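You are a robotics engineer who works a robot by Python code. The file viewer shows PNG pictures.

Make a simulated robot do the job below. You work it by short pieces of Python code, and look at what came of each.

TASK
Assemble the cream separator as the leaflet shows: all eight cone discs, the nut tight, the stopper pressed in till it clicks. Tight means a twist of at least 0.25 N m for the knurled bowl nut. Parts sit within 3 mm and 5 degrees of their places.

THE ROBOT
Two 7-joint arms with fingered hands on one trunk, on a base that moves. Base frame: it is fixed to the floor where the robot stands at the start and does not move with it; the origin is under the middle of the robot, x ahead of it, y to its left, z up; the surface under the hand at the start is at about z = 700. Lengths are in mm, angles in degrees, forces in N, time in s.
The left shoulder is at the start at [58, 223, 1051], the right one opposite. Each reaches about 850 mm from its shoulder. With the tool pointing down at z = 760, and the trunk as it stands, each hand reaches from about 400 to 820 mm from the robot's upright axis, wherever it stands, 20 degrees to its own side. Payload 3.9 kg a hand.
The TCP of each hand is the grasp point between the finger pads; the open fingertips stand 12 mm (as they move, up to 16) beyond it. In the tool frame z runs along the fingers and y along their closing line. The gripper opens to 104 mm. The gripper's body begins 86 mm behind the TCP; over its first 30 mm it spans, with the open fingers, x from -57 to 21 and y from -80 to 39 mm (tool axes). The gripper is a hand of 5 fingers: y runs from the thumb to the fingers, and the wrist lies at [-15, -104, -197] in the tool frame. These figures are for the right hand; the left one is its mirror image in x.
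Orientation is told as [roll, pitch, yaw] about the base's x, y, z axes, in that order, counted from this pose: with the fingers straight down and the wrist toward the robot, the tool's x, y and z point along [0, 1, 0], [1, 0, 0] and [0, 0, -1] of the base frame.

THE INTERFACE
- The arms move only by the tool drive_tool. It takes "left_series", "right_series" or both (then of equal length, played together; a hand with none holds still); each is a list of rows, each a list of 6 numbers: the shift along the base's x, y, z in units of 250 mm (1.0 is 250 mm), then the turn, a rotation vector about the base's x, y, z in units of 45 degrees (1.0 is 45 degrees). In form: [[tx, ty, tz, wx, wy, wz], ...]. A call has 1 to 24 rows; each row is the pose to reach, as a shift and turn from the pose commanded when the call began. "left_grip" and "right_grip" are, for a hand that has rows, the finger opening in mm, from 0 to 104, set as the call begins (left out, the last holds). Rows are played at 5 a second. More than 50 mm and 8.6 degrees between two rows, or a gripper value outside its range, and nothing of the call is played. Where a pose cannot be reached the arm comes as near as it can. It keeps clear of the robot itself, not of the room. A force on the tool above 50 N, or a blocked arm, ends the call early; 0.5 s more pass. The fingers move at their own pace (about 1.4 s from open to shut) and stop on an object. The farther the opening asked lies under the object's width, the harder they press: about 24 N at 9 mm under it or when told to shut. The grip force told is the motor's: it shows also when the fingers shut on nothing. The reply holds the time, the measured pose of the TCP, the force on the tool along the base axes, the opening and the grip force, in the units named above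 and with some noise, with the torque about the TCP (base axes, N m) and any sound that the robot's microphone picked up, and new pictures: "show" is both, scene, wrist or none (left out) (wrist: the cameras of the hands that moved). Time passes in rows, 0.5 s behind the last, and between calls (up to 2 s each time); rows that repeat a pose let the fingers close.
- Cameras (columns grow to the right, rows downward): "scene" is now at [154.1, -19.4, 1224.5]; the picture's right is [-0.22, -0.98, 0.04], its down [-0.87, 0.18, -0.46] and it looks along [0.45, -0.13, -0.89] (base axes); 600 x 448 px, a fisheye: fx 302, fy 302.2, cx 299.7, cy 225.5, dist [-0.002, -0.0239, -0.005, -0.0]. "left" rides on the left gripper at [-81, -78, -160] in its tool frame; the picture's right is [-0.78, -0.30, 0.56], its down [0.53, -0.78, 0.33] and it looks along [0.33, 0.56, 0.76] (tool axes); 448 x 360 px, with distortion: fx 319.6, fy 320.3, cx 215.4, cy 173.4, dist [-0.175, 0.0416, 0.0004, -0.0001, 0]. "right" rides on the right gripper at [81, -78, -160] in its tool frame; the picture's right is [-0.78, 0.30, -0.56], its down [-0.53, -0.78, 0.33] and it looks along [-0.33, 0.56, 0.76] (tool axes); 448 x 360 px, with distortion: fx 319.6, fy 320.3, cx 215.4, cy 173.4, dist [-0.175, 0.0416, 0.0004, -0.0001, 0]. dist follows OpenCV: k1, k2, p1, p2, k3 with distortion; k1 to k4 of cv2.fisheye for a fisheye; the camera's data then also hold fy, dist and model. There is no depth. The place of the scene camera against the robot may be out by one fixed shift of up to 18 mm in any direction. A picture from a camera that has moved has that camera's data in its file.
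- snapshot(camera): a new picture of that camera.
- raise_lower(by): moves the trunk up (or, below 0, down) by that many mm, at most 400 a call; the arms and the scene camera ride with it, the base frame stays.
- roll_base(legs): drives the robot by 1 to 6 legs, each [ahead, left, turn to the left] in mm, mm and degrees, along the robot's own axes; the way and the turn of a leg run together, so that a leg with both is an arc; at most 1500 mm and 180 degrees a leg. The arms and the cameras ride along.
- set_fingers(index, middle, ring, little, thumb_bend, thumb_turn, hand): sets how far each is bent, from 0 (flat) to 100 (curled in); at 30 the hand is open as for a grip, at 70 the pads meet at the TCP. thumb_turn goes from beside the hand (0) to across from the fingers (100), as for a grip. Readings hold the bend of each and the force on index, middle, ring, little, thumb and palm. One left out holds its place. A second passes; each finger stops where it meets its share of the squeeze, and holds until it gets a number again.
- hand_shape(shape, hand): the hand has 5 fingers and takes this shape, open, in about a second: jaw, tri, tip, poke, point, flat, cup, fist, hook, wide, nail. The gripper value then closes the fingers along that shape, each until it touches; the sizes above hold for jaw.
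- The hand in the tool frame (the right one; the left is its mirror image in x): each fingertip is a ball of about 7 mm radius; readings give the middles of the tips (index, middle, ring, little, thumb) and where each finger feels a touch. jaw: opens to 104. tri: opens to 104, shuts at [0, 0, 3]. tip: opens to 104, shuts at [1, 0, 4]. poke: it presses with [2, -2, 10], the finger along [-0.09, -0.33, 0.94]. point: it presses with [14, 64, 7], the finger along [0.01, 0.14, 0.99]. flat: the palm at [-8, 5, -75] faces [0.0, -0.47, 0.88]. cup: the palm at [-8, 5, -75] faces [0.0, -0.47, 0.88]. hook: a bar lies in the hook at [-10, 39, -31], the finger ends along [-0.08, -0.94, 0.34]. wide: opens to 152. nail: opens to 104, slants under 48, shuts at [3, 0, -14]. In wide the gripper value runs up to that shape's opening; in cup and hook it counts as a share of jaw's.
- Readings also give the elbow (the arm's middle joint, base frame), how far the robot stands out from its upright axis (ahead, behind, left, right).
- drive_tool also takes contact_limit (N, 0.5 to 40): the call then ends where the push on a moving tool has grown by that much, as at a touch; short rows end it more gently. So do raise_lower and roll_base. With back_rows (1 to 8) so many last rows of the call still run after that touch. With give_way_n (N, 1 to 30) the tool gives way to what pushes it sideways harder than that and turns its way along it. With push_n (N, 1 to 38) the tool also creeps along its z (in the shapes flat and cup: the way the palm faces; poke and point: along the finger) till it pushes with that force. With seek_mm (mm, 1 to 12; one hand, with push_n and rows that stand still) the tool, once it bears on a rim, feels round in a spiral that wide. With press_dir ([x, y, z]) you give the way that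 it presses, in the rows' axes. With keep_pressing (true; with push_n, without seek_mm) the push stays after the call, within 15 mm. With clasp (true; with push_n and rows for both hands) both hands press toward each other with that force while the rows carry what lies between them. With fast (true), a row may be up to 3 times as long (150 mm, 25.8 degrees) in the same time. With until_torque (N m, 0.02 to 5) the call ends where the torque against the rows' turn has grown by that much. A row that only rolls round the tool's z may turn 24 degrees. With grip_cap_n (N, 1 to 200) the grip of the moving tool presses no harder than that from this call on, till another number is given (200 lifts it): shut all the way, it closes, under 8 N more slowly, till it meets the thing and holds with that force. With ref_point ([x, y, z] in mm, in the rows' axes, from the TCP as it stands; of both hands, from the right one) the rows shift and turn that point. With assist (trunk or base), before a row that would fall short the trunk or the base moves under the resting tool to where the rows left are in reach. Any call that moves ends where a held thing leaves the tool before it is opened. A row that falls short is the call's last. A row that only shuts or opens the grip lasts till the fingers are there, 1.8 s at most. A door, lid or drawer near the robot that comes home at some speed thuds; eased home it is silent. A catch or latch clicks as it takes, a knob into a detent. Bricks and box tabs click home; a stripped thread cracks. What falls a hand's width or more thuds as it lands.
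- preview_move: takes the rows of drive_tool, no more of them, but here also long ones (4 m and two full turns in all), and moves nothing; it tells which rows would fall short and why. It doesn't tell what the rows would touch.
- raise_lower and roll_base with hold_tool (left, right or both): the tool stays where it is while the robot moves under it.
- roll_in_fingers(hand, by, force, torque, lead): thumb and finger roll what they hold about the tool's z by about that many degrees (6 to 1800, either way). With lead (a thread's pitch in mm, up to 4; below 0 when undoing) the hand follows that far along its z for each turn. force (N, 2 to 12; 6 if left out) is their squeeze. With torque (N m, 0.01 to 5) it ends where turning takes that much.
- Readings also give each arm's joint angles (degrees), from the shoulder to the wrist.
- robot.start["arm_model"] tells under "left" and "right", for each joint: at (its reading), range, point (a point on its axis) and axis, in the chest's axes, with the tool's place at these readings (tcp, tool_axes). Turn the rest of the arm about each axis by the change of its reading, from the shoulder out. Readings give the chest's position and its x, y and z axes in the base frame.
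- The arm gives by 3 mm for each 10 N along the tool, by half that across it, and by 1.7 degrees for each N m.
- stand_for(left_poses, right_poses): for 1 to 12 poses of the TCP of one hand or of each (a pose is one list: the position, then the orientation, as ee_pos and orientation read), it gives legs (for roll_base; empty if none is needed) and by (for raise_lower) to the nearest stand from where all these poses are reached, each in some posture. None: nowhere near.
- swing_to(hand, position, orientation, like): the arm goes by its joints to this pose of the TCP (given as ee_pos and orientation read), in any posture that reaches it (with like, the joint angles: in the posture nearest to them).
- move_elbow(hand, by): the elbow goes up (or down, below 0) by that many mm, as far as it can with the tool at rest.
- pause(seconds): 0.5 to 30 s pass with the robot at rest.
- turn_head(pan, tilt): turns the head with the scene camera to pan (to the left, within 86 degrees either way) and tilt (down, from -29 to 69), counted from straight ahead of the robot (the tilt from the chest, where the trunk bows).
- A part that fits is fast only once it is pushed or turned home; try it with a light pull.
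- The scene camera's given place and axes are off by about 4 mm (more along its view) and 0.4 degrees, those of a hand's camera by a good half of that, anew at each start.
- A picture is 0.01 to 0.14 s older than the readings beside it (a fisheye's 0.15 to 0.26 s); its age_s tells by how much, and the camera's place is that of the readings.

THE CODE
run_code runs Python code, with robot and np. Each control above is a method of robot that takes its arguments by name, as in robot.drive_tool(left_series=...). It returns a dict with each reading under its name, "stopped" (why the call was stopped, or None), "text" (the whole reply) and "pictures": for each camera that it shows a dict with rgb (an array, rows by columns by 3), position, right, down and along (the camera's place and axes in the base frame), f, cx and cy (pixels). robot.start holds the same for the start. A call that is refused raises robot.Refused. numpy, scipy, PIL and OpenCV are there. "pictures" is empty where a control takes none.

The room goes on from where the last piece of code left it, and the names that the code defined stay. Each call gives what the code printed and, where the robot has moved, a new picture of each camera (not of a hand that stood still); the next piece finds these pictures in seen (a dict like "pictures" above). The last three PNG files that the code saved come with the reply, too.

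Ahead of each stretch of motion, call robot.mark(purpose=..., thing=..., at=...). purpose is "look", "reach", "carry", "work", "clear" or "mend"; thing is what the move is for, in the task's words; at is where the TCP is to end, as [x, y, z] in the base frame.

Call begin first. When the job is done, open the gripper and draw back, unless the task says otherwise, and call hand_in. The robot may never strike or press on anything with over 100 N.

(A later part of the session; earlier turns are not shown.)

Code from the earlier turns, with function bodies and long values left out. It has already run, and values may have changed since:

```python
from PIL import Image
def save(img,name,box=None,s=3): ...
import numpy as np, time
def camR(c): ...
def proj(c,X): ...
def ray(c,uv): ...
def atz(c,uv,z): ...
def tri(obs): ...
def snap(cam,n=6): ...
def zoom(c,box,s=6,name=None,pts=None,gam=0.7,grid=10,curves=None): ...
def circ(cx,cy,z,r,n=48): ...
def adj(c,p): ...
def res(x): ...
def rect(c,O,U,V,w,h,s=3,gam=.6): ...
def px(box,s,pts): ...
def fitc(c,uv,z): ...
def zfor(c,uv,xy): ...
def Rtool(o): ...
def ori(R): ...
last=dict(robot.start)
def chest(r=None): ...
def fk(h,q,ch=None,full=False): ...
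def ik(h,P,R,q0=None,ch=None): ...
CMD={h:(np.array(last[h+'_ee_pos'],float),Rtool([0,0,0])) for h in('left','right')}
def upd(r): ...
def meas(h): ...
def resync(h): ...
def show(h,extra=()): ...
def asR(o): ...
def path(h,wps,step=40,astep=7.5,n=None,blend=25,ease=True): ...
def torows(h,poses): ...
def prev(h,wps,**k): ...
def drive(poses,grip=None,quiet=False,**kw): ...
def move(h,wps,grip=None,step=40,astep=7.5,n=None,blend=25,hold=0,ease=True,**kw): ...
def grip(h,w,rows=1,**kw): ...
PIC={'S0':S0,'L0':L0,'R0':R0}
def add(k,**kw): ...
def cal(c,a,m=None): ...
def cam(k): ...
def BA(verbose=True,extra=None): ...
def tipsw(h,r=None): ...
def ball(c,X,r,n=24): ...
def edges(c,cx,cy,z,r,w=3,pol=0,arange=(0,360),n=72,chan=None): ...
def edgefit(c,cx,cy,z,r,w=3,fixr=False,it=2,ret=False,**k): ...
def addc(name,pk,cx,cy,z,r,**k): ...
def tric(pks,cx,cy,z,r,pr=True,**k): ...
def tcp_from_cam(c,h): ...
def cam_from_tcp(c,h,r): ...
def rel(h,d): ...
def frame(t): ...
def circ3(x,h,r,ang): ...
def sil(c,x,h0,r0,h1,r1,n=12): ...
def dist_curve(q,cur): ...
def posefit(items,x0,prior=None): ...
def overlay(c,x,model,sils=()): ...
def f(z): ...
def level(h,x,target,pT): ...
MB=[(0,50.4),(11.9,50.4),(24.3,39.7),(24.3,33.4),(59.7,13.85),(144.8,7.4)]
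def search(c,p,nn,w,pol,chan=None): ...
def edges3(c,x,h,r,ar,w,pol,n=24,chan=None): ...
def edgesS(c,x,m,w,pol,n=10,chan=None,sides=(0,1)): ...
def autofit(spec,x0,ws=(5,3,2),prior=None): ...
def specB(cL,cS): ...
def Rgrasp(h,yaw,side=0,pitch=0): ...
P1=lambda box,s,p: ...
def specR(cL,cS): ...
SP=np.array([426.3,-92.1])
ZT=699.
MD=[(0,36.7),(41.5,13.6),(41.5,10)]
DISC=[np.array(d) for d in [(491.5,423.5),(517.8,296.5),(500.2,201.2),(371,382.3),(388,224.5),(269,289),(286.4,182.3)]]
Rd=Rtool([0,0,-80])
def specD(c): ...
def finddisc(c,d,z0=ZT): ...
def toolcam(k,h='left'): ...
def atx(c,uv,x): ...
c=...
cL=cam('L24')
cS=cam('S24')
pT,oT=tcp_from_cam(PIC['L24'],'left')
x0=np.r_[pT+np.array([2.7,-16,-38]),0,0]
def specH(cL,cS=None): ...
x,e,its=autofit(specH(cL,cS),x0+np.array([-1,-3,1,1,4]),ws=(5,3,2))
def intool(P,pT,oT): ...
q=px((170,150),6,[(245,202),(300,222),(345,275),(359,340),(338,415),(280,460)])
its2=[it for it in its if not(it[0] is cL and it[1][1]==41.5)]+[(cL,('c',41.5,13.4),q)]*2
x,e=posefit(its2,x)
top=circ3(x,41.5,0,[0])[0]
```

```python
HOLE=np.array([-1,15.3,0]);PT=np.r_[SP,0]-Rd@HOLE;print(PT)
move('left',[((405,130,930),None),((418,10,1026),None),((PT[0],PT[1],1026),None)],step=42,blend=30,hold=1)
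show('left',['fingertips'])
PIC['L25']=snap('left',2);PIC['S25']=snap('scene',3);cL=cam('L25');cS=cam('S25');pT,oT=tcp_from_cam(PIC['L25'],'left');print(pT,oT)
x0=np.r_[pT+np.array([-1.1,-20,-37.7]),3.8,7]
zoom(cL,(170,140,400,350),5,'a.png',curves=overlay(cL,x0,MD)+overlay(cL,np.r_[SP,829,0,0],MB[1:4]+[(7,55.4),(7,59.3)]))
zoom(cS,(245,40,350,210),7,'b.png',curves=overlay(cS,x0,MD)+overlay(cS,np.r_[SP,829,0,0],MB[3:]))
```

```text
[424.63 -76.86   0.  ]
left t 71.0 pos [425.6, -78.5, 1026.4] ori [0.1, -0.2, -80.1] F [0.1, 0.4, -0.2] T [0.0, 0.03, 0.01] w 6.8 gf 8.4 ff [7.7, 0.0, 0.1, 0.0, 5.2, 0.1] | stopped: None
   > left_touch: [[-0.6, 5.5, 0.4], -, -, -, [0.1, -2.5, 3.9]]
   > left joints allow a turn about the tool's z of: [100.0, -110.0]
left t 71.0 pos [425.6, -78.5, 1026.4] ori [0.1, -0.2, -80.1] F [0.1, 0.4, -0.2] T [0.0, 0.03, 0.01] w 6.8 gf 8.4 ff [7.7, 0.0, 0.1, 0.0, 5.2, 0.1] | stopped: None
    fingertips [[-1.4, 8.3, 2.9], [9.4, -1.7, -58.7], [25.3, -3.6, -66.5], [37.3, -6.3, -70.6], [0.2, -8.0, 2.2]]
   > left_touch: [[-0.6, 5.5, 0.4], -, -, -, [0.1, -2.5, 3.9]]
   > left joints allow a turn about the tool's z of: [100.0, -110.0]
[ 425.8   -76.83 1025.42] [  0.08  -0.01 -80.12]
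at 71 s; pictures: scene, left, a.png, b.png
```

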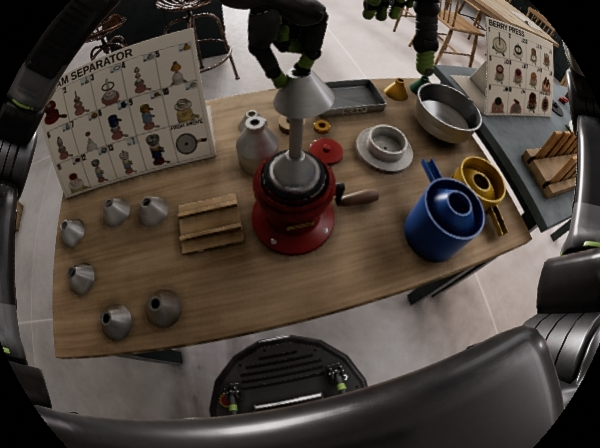

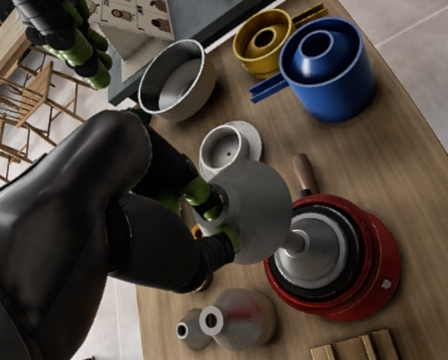

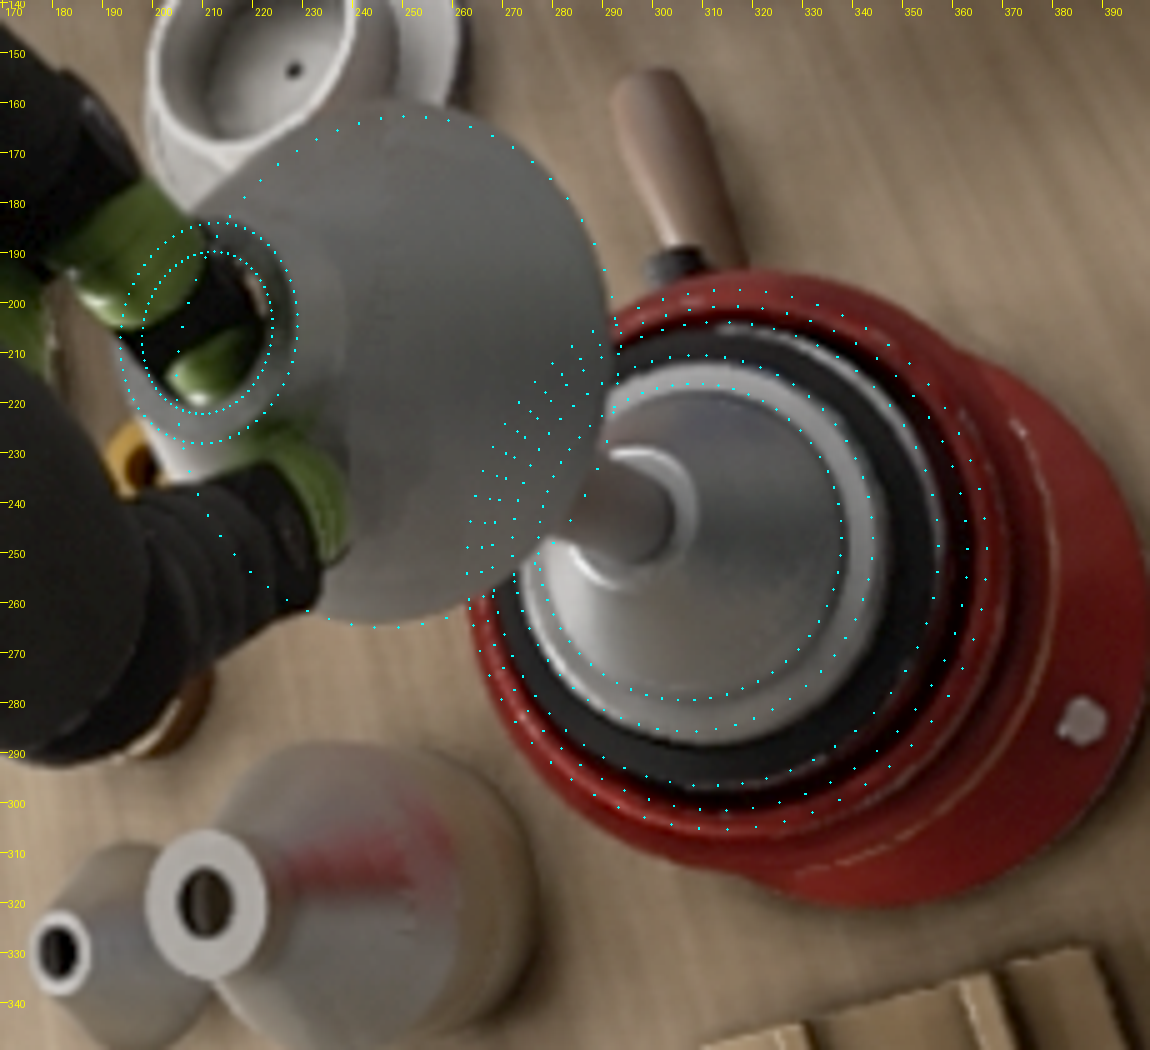

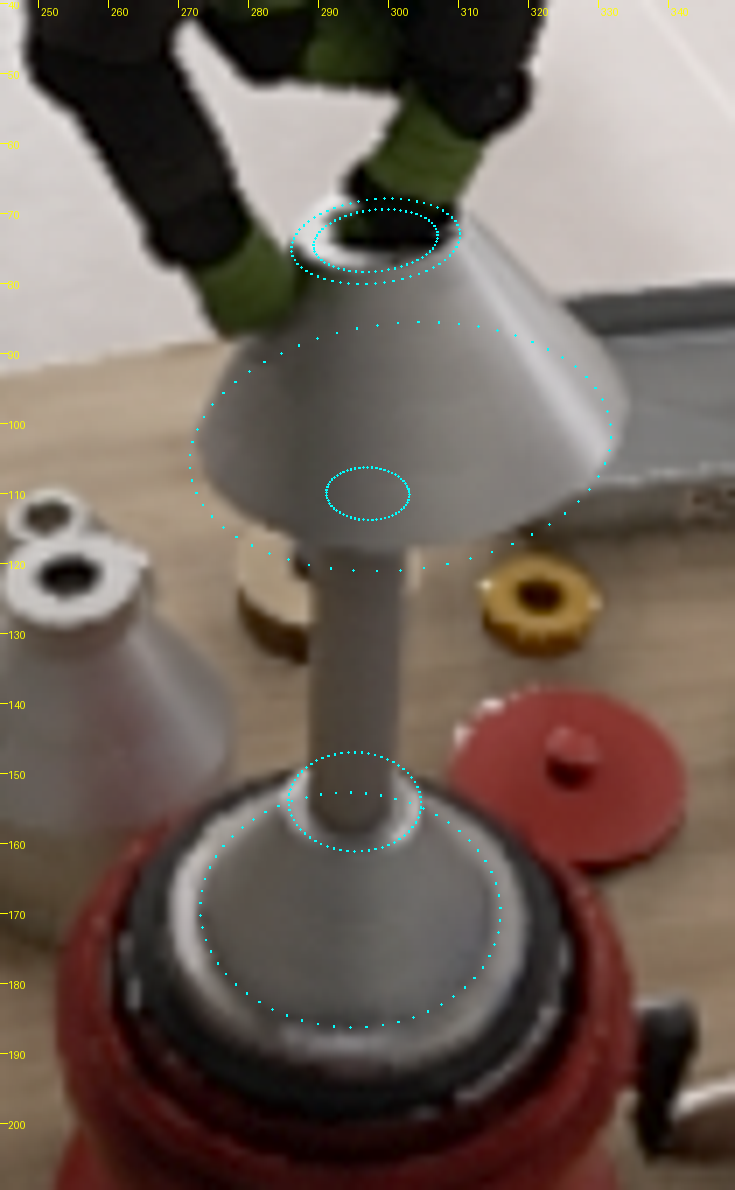

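```python
def rimfit(c,ar=(-115,115)):
    sp=[(c,('c',7,55.4),ar,1,(1,-0.3,-0.3)),(c,('c',7,59.3),ar,-1,(-1,0,0))]
    x,e,its=autofit(sp[:1],np.r_[SP,829,0,0],ws=(4,2),prior=lambda x:[(x[2]-829)*20,x[3]*20,x[4]*20]);return x[:2],e
sp=[(cL,('c',24.3,33.4),(-120,120),1),(cL,('c',59.7,13.85),(-100,100),-1)]
print('base',autofit(sp,np.r_[SP,829,0,0],ws=(4,2),prior=lambda x:[(x[2]-829)*20,x[3]*20,x[4]*20])[:2],'rim',rimfit(cL),'rimS',rimfit(cS))
spH=lambda cL,cS:[(cL,('c',0,36.6),(-75,135),0),(cS,('c',0,36.6),(-95,95),0),(cS,('s',4,34.4,30,19.8),None,0)]
def helddisc(cL,cS,pT,oT,x0=None):
    R=Rtool(oT);tp=pT+R@np.array([-0.9,14.9,-3.4])
    if x0 is None: x0=np.r_[tp+R@np.array([-3.7,5.5,41]),3.8,7]
    x,e,its=autofit(spH(cL,cS),x0,ws=(5,3,2),prior=lambda x:(circ3(x,41.5,0,[0])[0]-tp)/1.5);return x,e,its
x,e,its=helddisc(cL,cS,pT,oT);top=circ3(x,41.5,0,[0])[0];print(x,e,top,intool(top,pT,oT))
print('hole by tool',pT+Rtool(oT)@HOLE)
zoom(cS,(255,55,345,130),9,'b.png',curves=overlay(cS,x,MD),pts=np.vstack([q for c,m,q in its if c is cS]))
```

```text
base (array([425.29, -90.29, 829.  ,   0.  ,  -0.  ]), np.float64(0.41429591145872624)) rim (array([424.98, -91.09]), np.float64(0.40805360732900153)) rimS (array([424.33, -91.47]), np.float64(0.2939288920172087))
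[423.37 -97.13 991.49   6.02   6.92] 0.808914666182804 [ 427.69  -92.16 1032.46] [-0.76 15.43 -7.04]
hole by tool [ 427.44  -92.08 1025.42]
at 71 s; pictures: b.png
```

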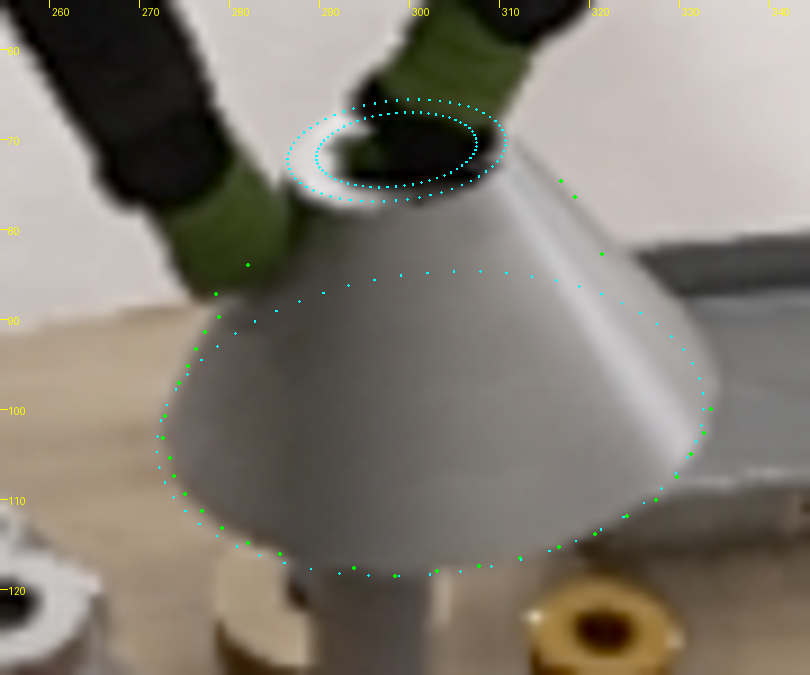

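```python
move('left',[(rel('left',(-2,1.3,-12)),None),(rel('left',(-2,1.3,-39.5)),None)],step=8,blend=4,ease=False,contact_limit=3)
PIC['L26']=snap('left',1);PIC['S26']=snap('scene',2);cL=cam('L26');cS=cam('S26');pT,oT=tcp_from_cam(PIC['L26'],'left');print(pT,oT)
print('hole',pT+Rtool(oT)@HOLE,'rim',rimfit(cL,(-100,100)))
zoom(cS,(255,75,345,175),7,'b.png',curves=overlay(cS,np.r_[SP,829,0,0],MB[4:]))
```

```text
left t 73.3 pos [423.1, -74.9, 987.1] ori [0.1, -0.1, -80.1] F [0.1, 0.3, -0.2] T [0.04, 0.0, 0.04] w 6.9 gf 8.5 ff [7.7, 0.0, 0.1, 0.1, 5.2, 0.0] | stopped: None
   > left_touch: [[-1.4, 4.6, 0.2], -, -, -, [-0.2, -1.5, 4.2]]
   > left joints allow a turn about the tool's z of: [120.0, -120.0]
[422.43 -74.35 987.99] [  0.09  -0.04 -80.14]
hole [424.07 -89.59 988.  ] rim (array([424.82, -89.75]), np.float64(0.2386928952483573))
at 73 s; pictures: scene, left, b.png
```

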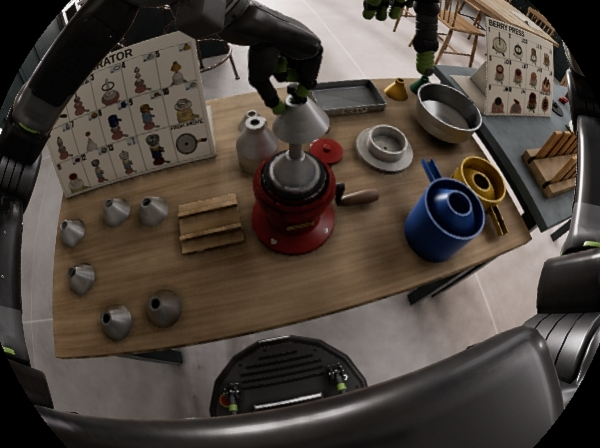

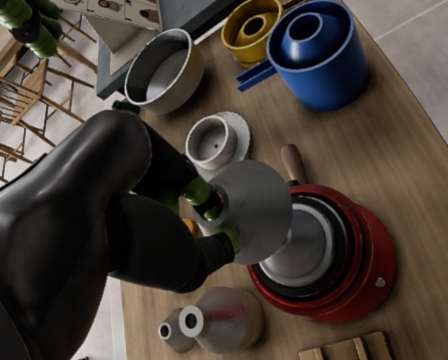

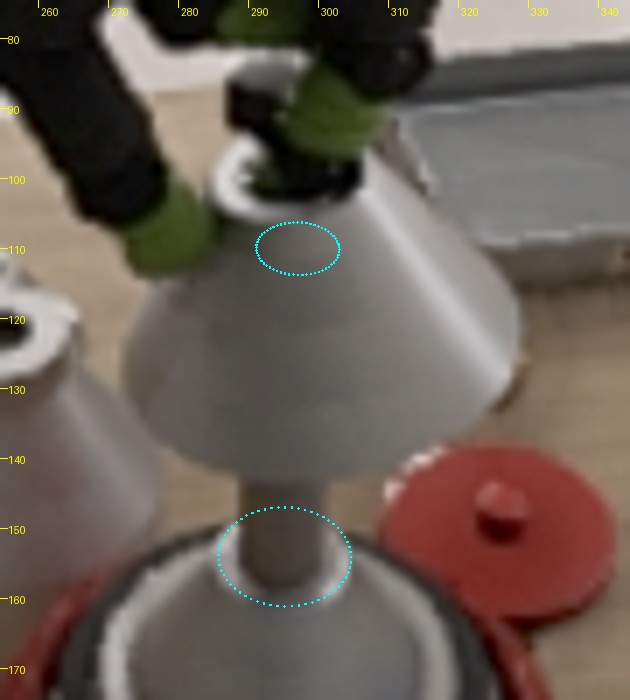

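```python
grip('left',19)
show('left',['fingertips'])
PIC['L27']=snap('left',1);PIC['S27']=snap('scene',2);cL=cam('L27');cS=cam('S27')
zoom(cS,(250,75,345,210),7,'b.png')
zoom(cL,(170,140,400,350),4,'a.png')
```

```text
left t 74.8 pos [423.1, -74.9, 987.3] ori [0.1, -0.2, -80.2] F [0.7, -0.3, -0.2] T [0.02, 0.03, -0.01] w 19.9 gf 0.1 ff [0.0, 0.1, 0.0, 0.0, 0.0, 0.0] | stopped: None
   > left joints allow a turn about the tool's z of: [120.0, -120.0]
left t 74.8 pos [423.1, -74.9, 987.3] ori [0.1, -0.2, -80.2] F [0.7, -0.3, -0.2] T [0.02, 0.03, -0.01] w 19.9 gf 0.1 ff [0.0, 0.1, 0.0, 0.0, 0.0, 0.0] | stopped: None
    fingertips [[0.3, 16.9, 4.1], [9.1, -5.3, -49.4], [25.7, -7.3, -56.1], [36.9, -7.5, -63.2], [-0.4, -16.7, 2.7]]
   > left joints allow a turn about the tool's z of: [120.0, -120.0]
at 75 s; pictures: scene, left, b.png, a.png
```

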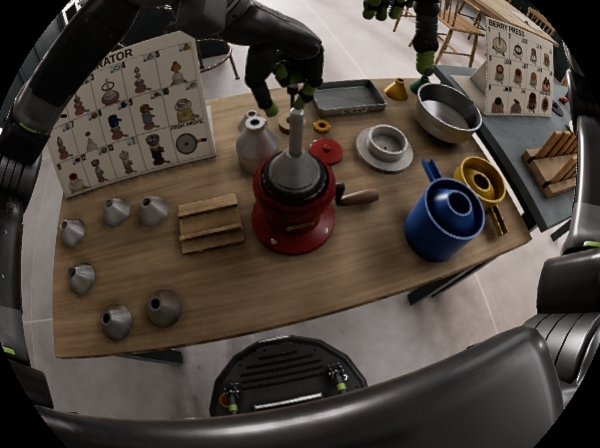

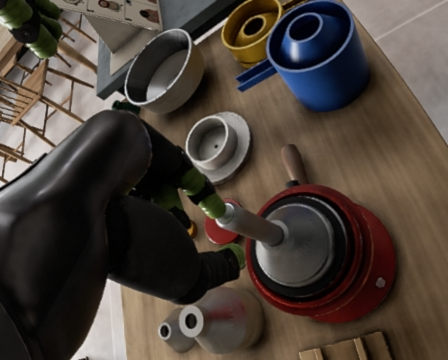

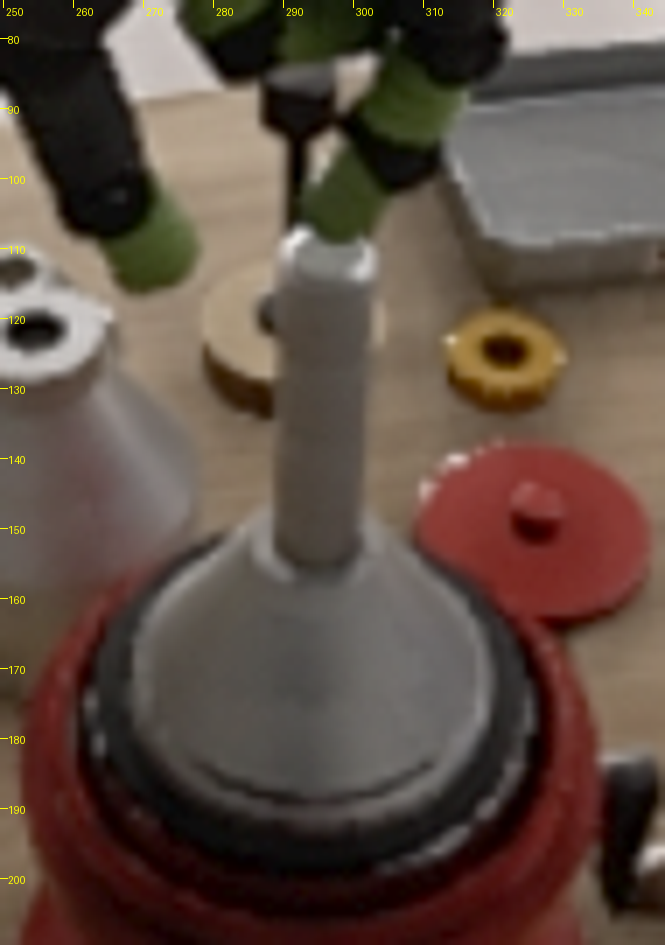

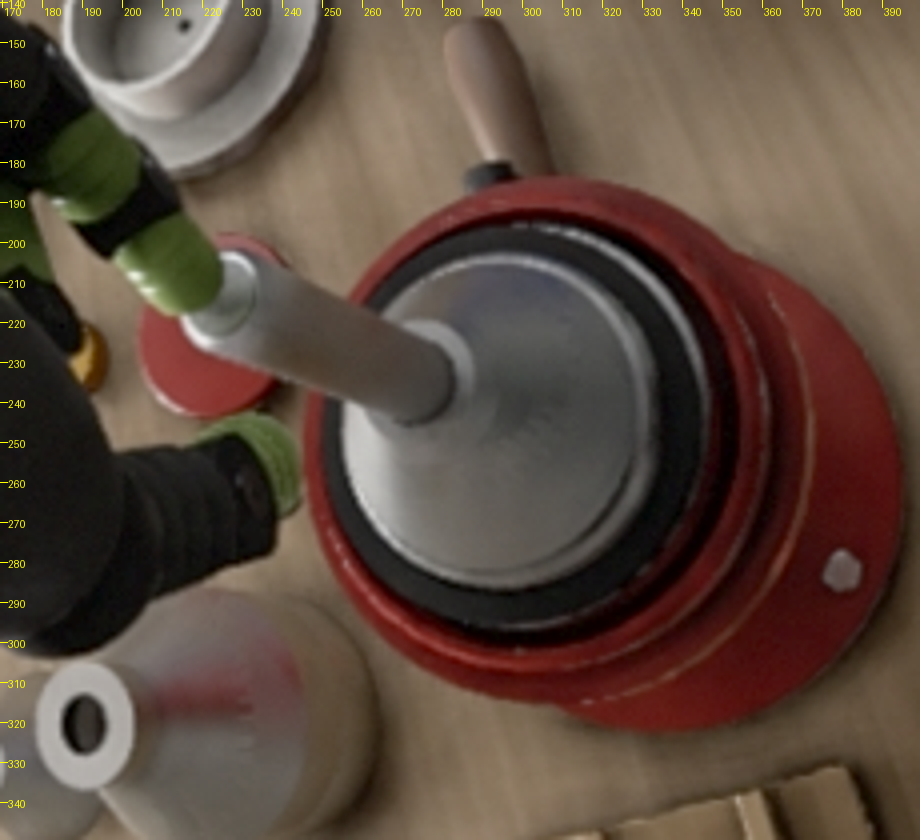

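```python
print('tube top in L27',edgefit(cL,425,-89.5,973.4,7.6,pol=-1,arange=(60,250)))
IDX=np.array([0.1,16.5,3.8])
for i in(6,5,3,2,1,0):
    P=np.r_[DISC[i],ZT+33.5]-Rd@IDX
    q,e,a=ik('left',P,Rd);print(i,P,q.round(0),round(e,1),round(a,1))
    r=robot.preview_move(left_series=torows('left',[(P+np.array([0,0,60]),Rd),(P,Rd)]));print('   ',r['text'].split('\n')[0][:300])
for h,yaws in(('left',(0,-20,-40)),('right',(0,20,40,60))):
  for yaw in yaws:
    R=Rtool([0,0,yaw]);q,e,a=ik(h,np.array([701,-46,732.5])-R@IDX,R);print(h,yaw,q.round(0),round(e,1),round(a,1))
```

```text
tube top in L27 [424.64 -90.35 973.4    6.43  62.  ]
6 [283.44 198.53 736.3 ] [ 44.  81. -60. 138.  84. -46. -32.] 0.0 0.0
    every row is in reach
5 [266.04 305.23 736.3 ] [ 59. 100. -81. 130. 114. -42. -70.] 0.0 0.0
    every row is in reach
3 [368.04 398.53 736.3 ] [ 51.  88. -62. 101. 124. -60. -84.] 0.0 0.0
    every row is in reach
2 [497.24 217.43 736.3 ] [ 62.  53. -59.  93.  97. -67. -52.] 0.0 0.0
    every row is in reach
1 [514.84 312.73 736.3 ] [ 62.  57. -54.  80. 105. -74. -68.] 0.0 0.0
    every row is in reach
0 [488.54 439.73 736.3 ] [ 60.  65. -51.  67. 112. -82. -87.] 0.0 0.0
    every row is in reach
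left 0 [ 83.  -2. -81.  48.  40. -64.  58.] 0.0 0.0
left -20 [ 81.   2. -77.  51.  49. -55.  33.] 0.0 0.0
left -40 [ 81.   3. -73.  44.  67. -51.  -1.] 0.0 0.0
right 0 [ 81.  13. -79.  63.  41. -65.  56.] 0.0 0.0
right 20 [ 87.  17. -90.  62.  61. -49.  35.] 0.0 0.0
right 40 [ 80.  16. -73.  55.  71. -51.  -5.] 0.0 0.0
right 60 [ 81.  10. -65.  37.  87. -59. -44.] 0.0 0.0
at 75 s; pictures: scene
```

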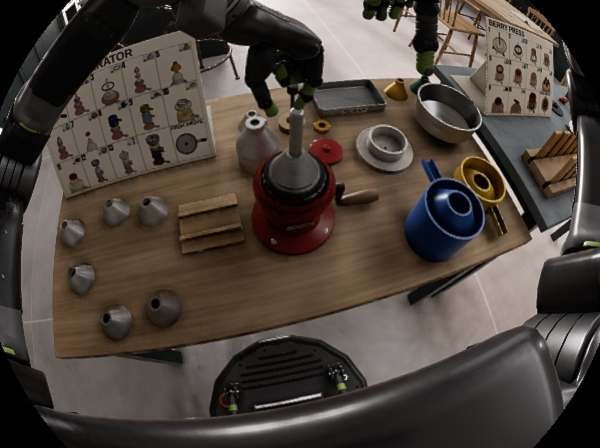

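```python
NP=[30]
def look(h,scene=False,n=2):
    NP[0]+=1;k=h[0].upper()+str(NP[0]);PIC[k]=snap(h,n);pT,oT=tcp_from_cam(PIC[k],h);cS=None
    if scene: PIC['S%d'%NP[0]]=snap('scene',2);cS=cam('S%d'%NP[0])
    return cam(k),cS,pT,oT
def brief(h,tag=''):
    snd=[l for l in last['text'].split('\n') if 'sound' in l.lower() or 'thud' in l.lower() or 'click' in l.lower()]
    print(tag,'t',last['time'],last[h+'_ee_pos'],'F',last[h+'_force'],'w',last[h+'_grip_width'],'ff',last[h+'_finger forces'],last['stopped'] or '',snd or '')
def fetch(h,d,R,via=None):
    P=np.r_[d,ZT+33.5]-R@IDX
    robot.mark(purpose='reach',thing='cone disc',at=[float(v) for v in P])
    if via is None: via=[(CMD[h][0]+np.array([-3,35,14]),None),((0.3*CMD[h][0][0]+0.7*P[0],0.3*CMD[h][0][1]+0.7*P[1],880),R)]
    move(h,via+[(P+np.array([0,0,62]),R),(P+np.array([0,0,30]),R)],grip=20,step=44,blend=22,quiet=True);brief(h,'above')
    assert not last['stopped']
    c,_,pT,oT=look(h);x,e,its=finddisc(c,d);tip=pT+Rtool(oT)@np.array(last[h+'_fingertips'][0])
    dd=np.r_[x[:2],ZT+33.3]-0.8*R[:,1]-tip;print('disc',x[:3],round(e,2),'move',dd)
    zoom(c,(150,130,330,320),3,'a.png',curves=overlay(c,x,MD))
    assert e<1.1 and np.hypot(*dd[:2])<9
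    move(h,[(rel(h,(dd[0],dd[1],-11)),None),(rel(h,dd),None)],step=7,blend=3,ease=False,contact_limit=4,quiet=True);brief(h,'in')
    assert not last['stopped']
    grip(h,0,grip_cap_n=8,quiet=True);brief(h,'pinch')
    assert 3<last[h+'_grip_width']<11 and last[h+'_finger forces'][0]>3
def bring(h,R,via=None):
    PT=np.r_[SP,0]-R@HOLE+BIAS
    robot.mark(purpose='carry',thing='cone disc',at=[float(PT[0]),float(PT[1]),987.])
    p=CMD[h][0];u=p[:2]-PT[:2];u/=np.linalg.norm(u)
    if via is None: via=[(p+np.array([0,0,65]),None),((*(PT[:2]+u*95),1026),R)]
    move(h,via+[((PT[0],PT[1],1026),R)],step=42,blend=28,quiet=True);brief(h,'over')
    assert not last['stopped']
def aim(h):
    c,cS,pT,oT=look(h,True);rim,e=rimfit(c,(-100,100));hole=pT+Rtool(oT)@HOLE
    dd=rim+RIMOFF-hole[:2];print('rim',rim,round(e,2),'hole',hole,'shift',dd);return c,cS,pT,oT,dd,e
BIAS=np.zeros(3);RIMOFF=np.array([0.3,0.4])
def drop(h):
    c,cS,pT,oT,dd,e=aim(h);assert e<1 and np.hypot(*dd)<7
    zoom(c,(170,140,400,350),3,'b.png',curves=[proj(c,circ(*(pT+Rtool(oT)@np.array([-0.9,14.9,-3.4])),13.4))])
    dz=986.6-last[h+'_ee_pos'][2]
    move(h,[(rel(h,(dd[0],dd[1],-12)),None),(rel(h,(dd[0],dd[1],dz)),None)],step=8,blend=4,ease=False,contact_limit=3,quiet=True);brief(h,'down')
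    c,cS,pT,oT,dd,e=aim(h)
    if np.hypot(*dd)>1.8:
        move(h,[(rel(h,(dd[0],dd[1],0)),None)],quiet=True);c,cS,pT,oT,dd,e=aim(h)
    assert np.hypot(*dd)<2.2
    grip(h,19,quiet=True);brief(h,'released')
    c,cS,pT,oT=look(h,True,1);zoom(cS,(250,75,345,210),6,'c.png')
fetch('left',DISC[6],Rd)
bring('left',Rd)
c,cS,pT,oT,dd,e=aim('left')
zoom(c,(170,140,400,350),4,'b.png',curves=[proj(c,circ(*(pT+Rtool(oT)@np.array([-0.9,14.9,-3.4])),13.4))])
zoom(cS,(250,45,345,210),6,'c.png')
```

```text
above t 77.6 [281.9, 199.6, 765.7] F [0.2, -0.1, -0.6] w 19.9 ff [0.1, 0.0, 0.0, 0.0, 0.0, 0.1]  
disc [286.25 183.45 699.28] 0.72 move [  1.73   0.59 -30.89]
in t 79.9 [285.0, 198.1, 735.4] F [-0.1, -0.5, -0.2] w 18.0 ff [0.1, 0.0, 0.1, 0.0, 0.0, 0.1]  
pinch t 81.1 [285.1, 198.4, 735.6] F [0.1, 0.3, 1.6] w 0.7 ff [6.5, 0.1, 0.0, 0.0, 7.3, 0.0]  
Traceback (most recent call last):
  File "code64", line 46, in <module>
    fetch('left',DISC[6],Rd)
    ~~~~~^^^^^^^^^^^^^^^^^^^
  File "code64", line 23, in fetch
    assert 3<last[h+'_grip_width']<11 and last[h+'_finger forces'][0]>3
           ^^^^^^^^^^^^^^^^^^^^^^^^^^^^^^^^^^^^^^^^^^^^^^^^^^^^^^^^^^^^
AssertionError
at 81 s; pictures: scene, left, a.png
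```

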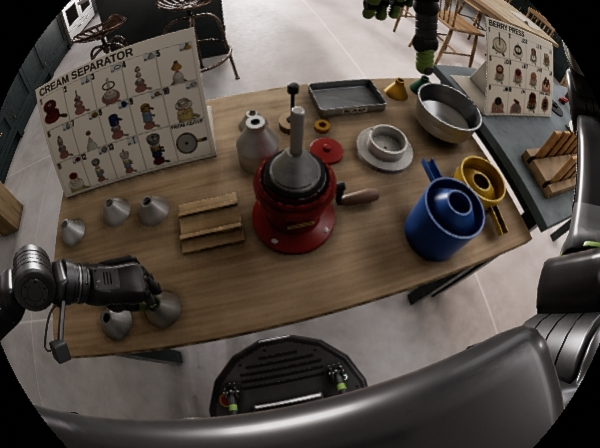

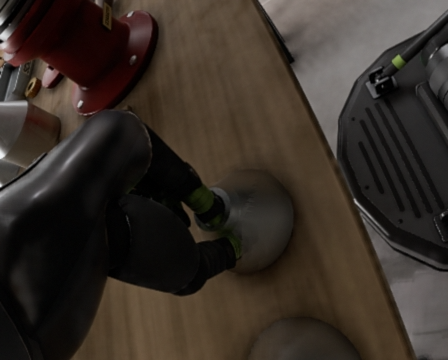

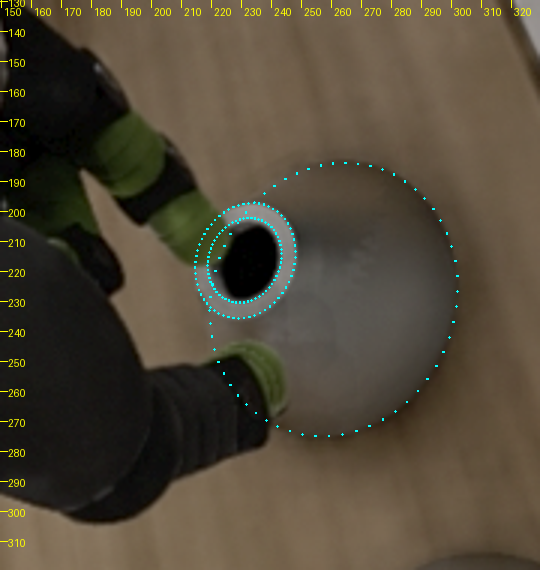

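```python
show('left',['fingertips'])
bring('left',Rd)
show('left',['fingertips'])
c,cS,pT,oT,dd,e=aim('left')
zoom(c,(170,140,400,350),4,'b.png',curves=[proj(c,circ(*(pT+Rtool(oT)@np.array([-0.9,14.9,-3.4])),13.4))])
zoom(cS,(250,45,345,210),6,'c.png')
```

```text
left t 81.1 pos [285.1, 198.4, 735.6] ori [0.3, 0.3, -79.9] F [0.1, 0.3, 1.6] T [0.06, -0.01, -0.01] w 0.7 gf 8.0 ff [6.5, 0.1, 0.0, 0.0, 7.3, 0.0] | stopped: None
    fingertips [[-2.8, 5.4, 4.5], [8.6, -3.3, -50.5], [24.6, -7.8, -56.1], [36.3, -8.0, -62.7], [-0.3, -10.6, 3.3]]
   > left_touch: [[-1.9, 2.0, -1.2], -, -, -, [-0.9, -6.3, 4.7]]
   > left joints allow a turn about the tool's z of: [210.0, -10.0]
over t 84.9 [425.2, -75.3, 1028.5] F [-0.6, 0.7, -0.2] w 1.3 ff [9.7, 0.0, 0.0, 0.0, 6.8, 0.0]  
left t 84.9 pos [425.2, -75.3, 1028.5] ori [0.3, 0.3, -79.9] F [-0.6, 0.7, -0.2] T [0.0, 0.02, 0.01] w 1.3 gf 7.9 ff [9.7, 0.0, 0.0, 0.0, 6.8, 0.0] | stopped: None
    fingertips [[-2.2, 4.4, 3.7], [7.7, -3.1, -58.5], [25.6, -4.9, -66.1], [37.1, -5.7, -69.8], [-0.5, -9.3, 2.0]]
   > left_touch: [[-1.9, 3.4, -2.7], -, -, -, [-2.5, -3.8, 3.8]]
   > left joints allow a turn about the tool's z of: [100.0, -110.0]
rim [425.27 -90.7 ] 0.3 hole [ 425.87  -91.8  1028.99] shift [-0.31  1.5 ]
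at 85 s; pictures: scene, left, b.png, c.png
```

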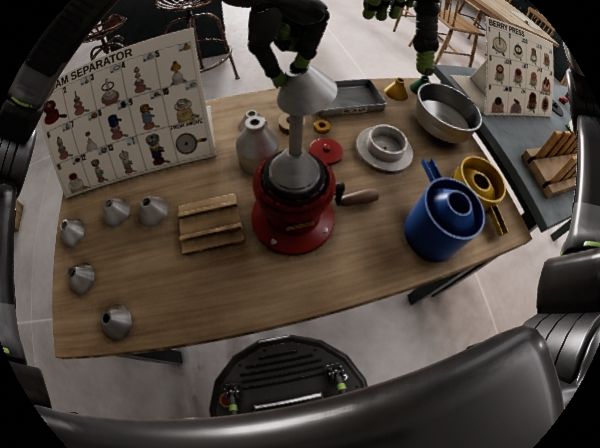

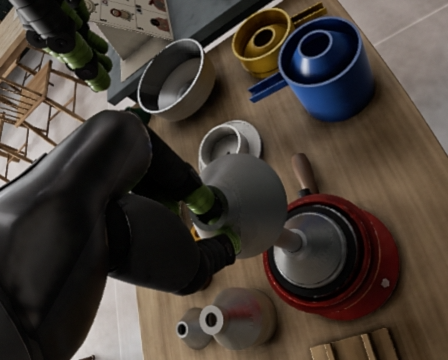

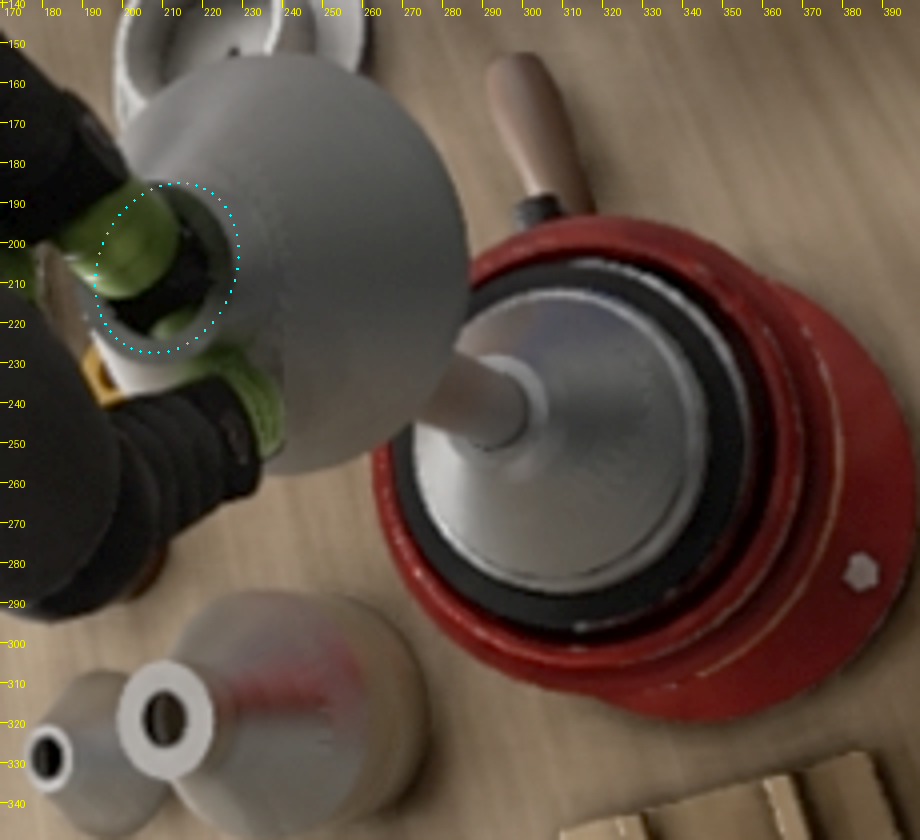

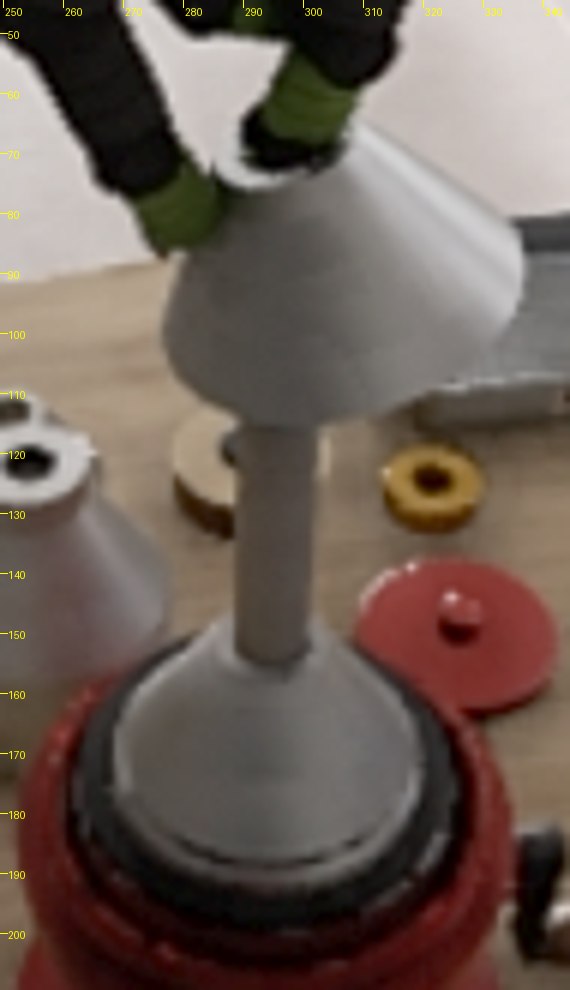

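```python
drop('left')
```

```text
rim [425.27 -90.78] 0.33 hole [ 425.87  -91.8  1028.99] shift [-0.3   1.42]
down t 87.0 [425.2, -75.4, 984.2] F [0.4, -0.5, 0.0] w 1.3 ff [9.7, 0.0, 0.1, 0.0, 6.7, 0.1]  
rim [424.28 -91.51] 0.25 hole [425.86 -91.56 984.19] shift [-1.28  0.45]
released t 88.5 [425.9, -76.9, 985.0] F [0.9, -1.7, 1.4] w 23.5 ff [1.1, 0.0, 0.1, 0.0, 0.0, 0.1]
at 89 s; pictures: scene, left, b.png, c.png
```

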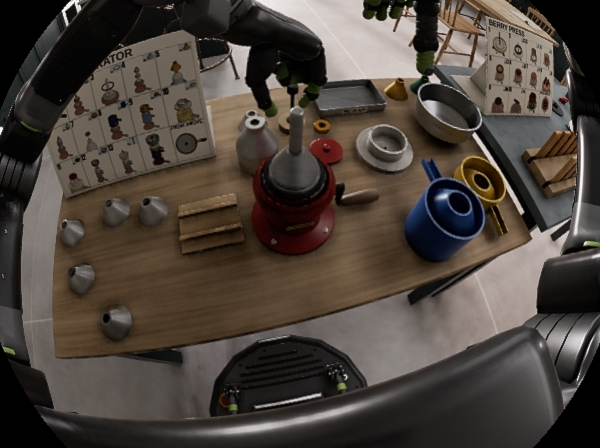

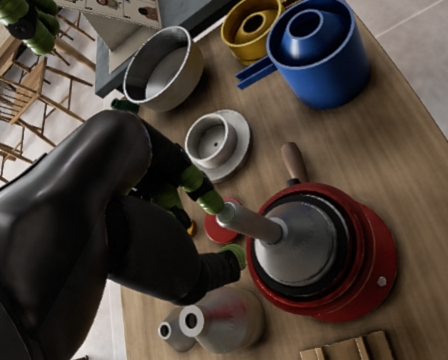

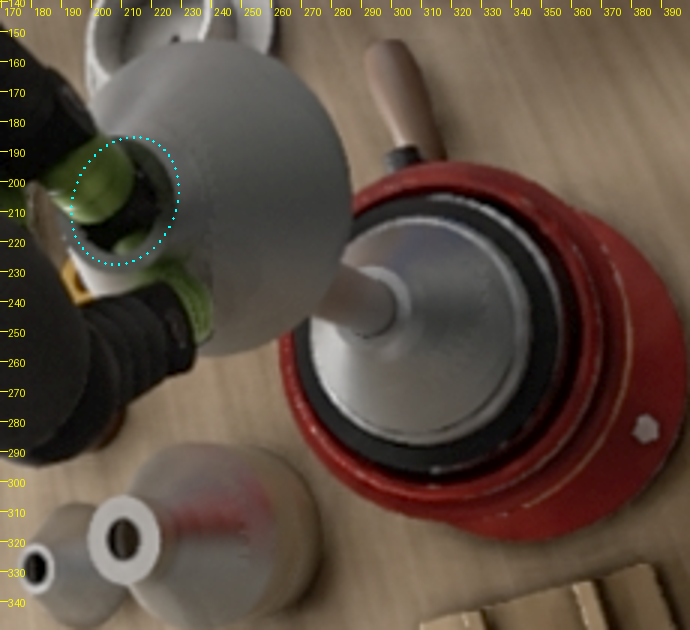

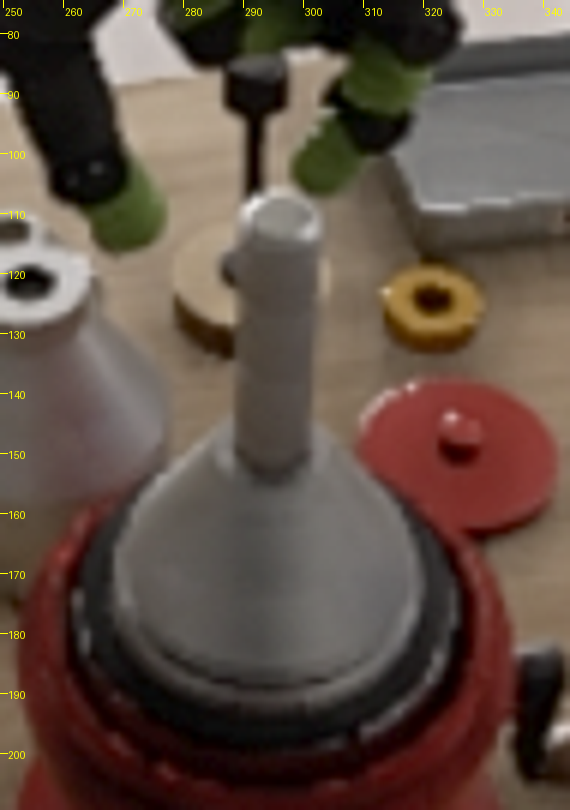

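```python
def stacktop(c,z):
    rim,_=rimfit(c,(-100,100));ax=rim+RIMOFF
    sp=[(c,('c',41.5,13.4),(-100,100),-1),(c,('c',0,36.6),(60,120),-1),(c,('c',0,36.6),(-120,-60),-1)]
    x,e,its=autofit(sp,np.r_[ax,z-41.5,0,0],ws=(3,2),prior=lambda x:np.r_[(x[:2]-ax)*3,x[3]*20,x[4]*20]);return round(x[2]+41.5,1),round(e,2),x
print(stacktop(cam('L27'),895)[:2],stacktop(cam('L%d'%NP[0]),900)[:2])
ims=[zoom(cam(k),(240,185,350,300),6,curves=overlay(cam(k),stacktop(cam(k),z)[2],MD[:2])) for k,z in(('L27',895),('L%d'%NP[0],900))]
W=Image.new('RGB',(1320,690));W.paste(ims[0],(0,0));W.paste(ims[1],(660,0));W.save('d.png')
def fetch(h,d,R,via=None):
    P=np.r_[d,ZT+34]-R@IDX
    robot.mark(purpose='reach',thing='cone disc',at=[float(v) for v in P])
    if via is None: via=[(CMD[h][0]+np.array([-3,25,16]),None),((0.3*CMD[h][0][0]+0.7*P[0],0.3*CMD[h][0][1]+0.7*P[1],880),R)]
    move(h,via+[(P+np.array([0,0,62]),R),(P+np.array([0,0,30]),R)],grip=20,step=44,blend=22,quiet=True);brief(h,'above')
    assert not last['stopped']
    c,_,pT,oT=look(h);x,e,its=finddisc(c,d);tip=pT+Rtool(oT)@np.array(last[h+'_fingertips'][0])
    dd=np.r_[x[:2],ZT+34]-0.8*R[:,1]-tip;print('disc',x[:3],round(e,2),'move',dd)
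    zoom(c,(150,130,330,320),3,'a.png',curves=overlay(c,x,MD))
    assert e<1.1 and np.hypot(*dd[:2])<9
    move(h,[(rel(h,(dd[0],dd[1],-11)),None),(rel(h,dd),None)],step=7,blend=3,ease=False,contact_limit=4,quiet=True);brief(h,'in')
    assert not last['stopped']
    grip(h,0,grip_cap_n=7,quiet=True);brief(h,'pinch');print(last[h+'_fingertips'][0],last[h+'_fingertips'][4])
    assert last[h+'_grip_width']<11 and last[h+'_finger forces'][0]>3
def drop(h):
    c,cS,pT,oT,dd,e=aim(h);assert e<1 and np.hypot(*dd)<7
    zoom(c,(170,140,400,350),3,'b.png',curves=[proj(c,circ(*(pT+Rtool(oT)@np.array([-0.9,14.9,-3.4])),13.4))])
    dz=987.5-CMD[h][0][2]
    move(h,[(rel(h,(dd[0],dd[1],-12)),None),(rel(h,(dd[0],dd[1],dz)),None)],step=8,blend=4,ease=False,contact_limit=3,quiet=True);brief(h,'down')
    c,cS,pT,oT,dd,e=aim(h)
    if np.hypot(*dd)>2.0:
        move(h,[(rel(h,(dd[0],dd[1],0)),None)],quiet=True);c,cS,pT,oT,dd,e=aim(h)
    assert np.hypot(*dd)<2.3
    grip(h,19,quiet=True);brief(h,'released')
    c,cS,pT,oT=look(h,True,1);zoom(cS,(250,75,345,210),6,'c.png');return c
```

```text
(np.float64(903.5), np.float64(1.24)) (np.float64(908.8), np.float64(1.27))
at 89 s; pictures: d.png
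```

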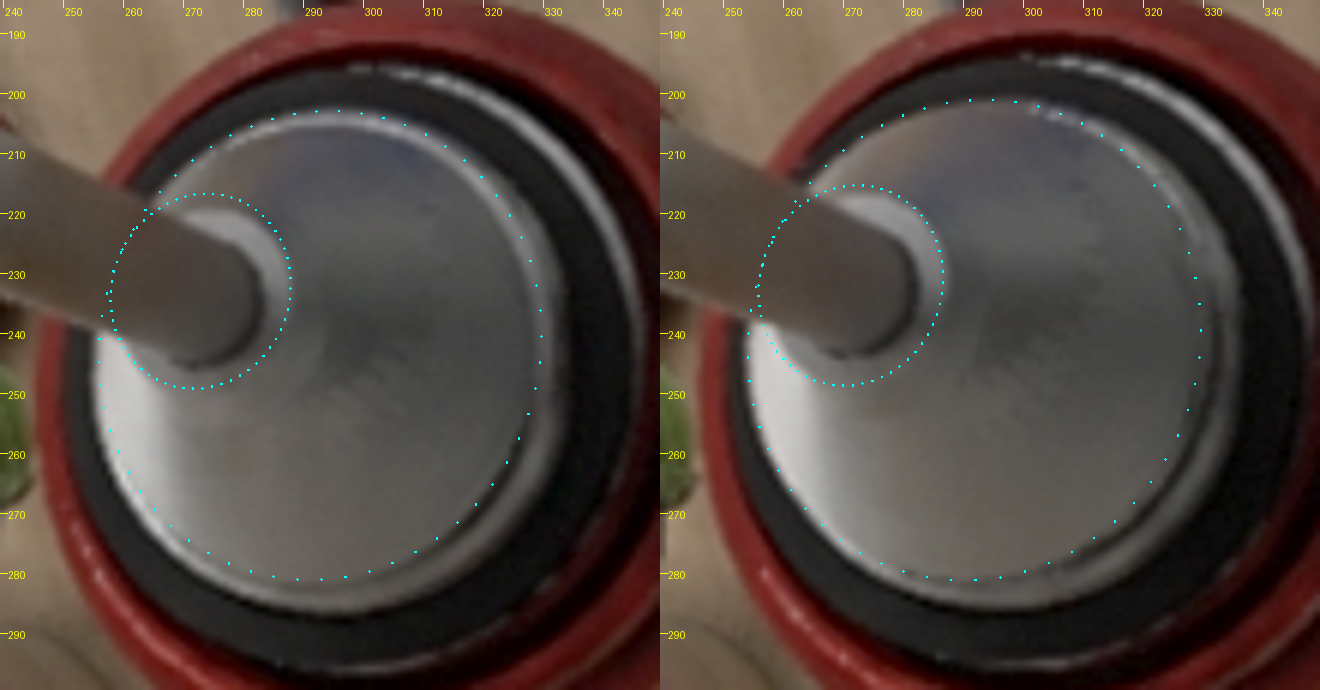

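```python
fetch('left',DISC[5],Rd);bring('left',Rd);c=drop('left')
```

```text
above t 92.3 [265.8, 303.1, 767.6] F [0.4, -0.6, -0.7] w 21.7 ff [0.1, 0.0, 0.0, 0.0, 0.0, 0.0]  
disc [270.29 292.35 701.39] 0.58 move [  2.22   7.16 -31.63]
in t 94.1 [269.1, 310.9, 736.1] F [-1.3, 0.9, 1.4] w 21.8 ff [2.9, 0.1, 0.0, 0.0, 0.0, 0.0]  
pinch t 95.6 [268.8, 311.2, 735.8] F [-0.5, 0.2, 1.3] w 2.8 ff [5.5, 0.1, 0.1, 0.0, 6.0, 0.1]  
[-2.4, 6.7, 3.6] [0.6, -9.1, 2.1]
over t 99.9 [426.5, -78.4, 1025.7] F [-0.9, -0.6, -1.0] w 3.4 ff [7.9, 0.0, 0.0, 0.0, 5.2, 0.0]  
rim [425.18 -90.14] 0.34 hole [ 428.06  -92.62 1024.62] shift [-2.58  2.88]
down t 102.0 [422.5, -74.3, 988.2] F [-0.1, -0.6, -0.6] w 3.4 ff [7.9, 0.1, 0.0, 0.1, 5.2, 0.0]  
rim [425.69 -90.84] 0.28 hole [424.28 -90.16 987.71] shift [ 1.71 -0.28]
released t 103.5 [422.6, -74.5, 988.4] F [0.2, -0.4, 0.9] w 17.1 ff [0.0, 0.1, 0.0, 0.0, 0.0, 0.0]
at 104 s; pictures: scene, left, a.png, b.png, c.png
```

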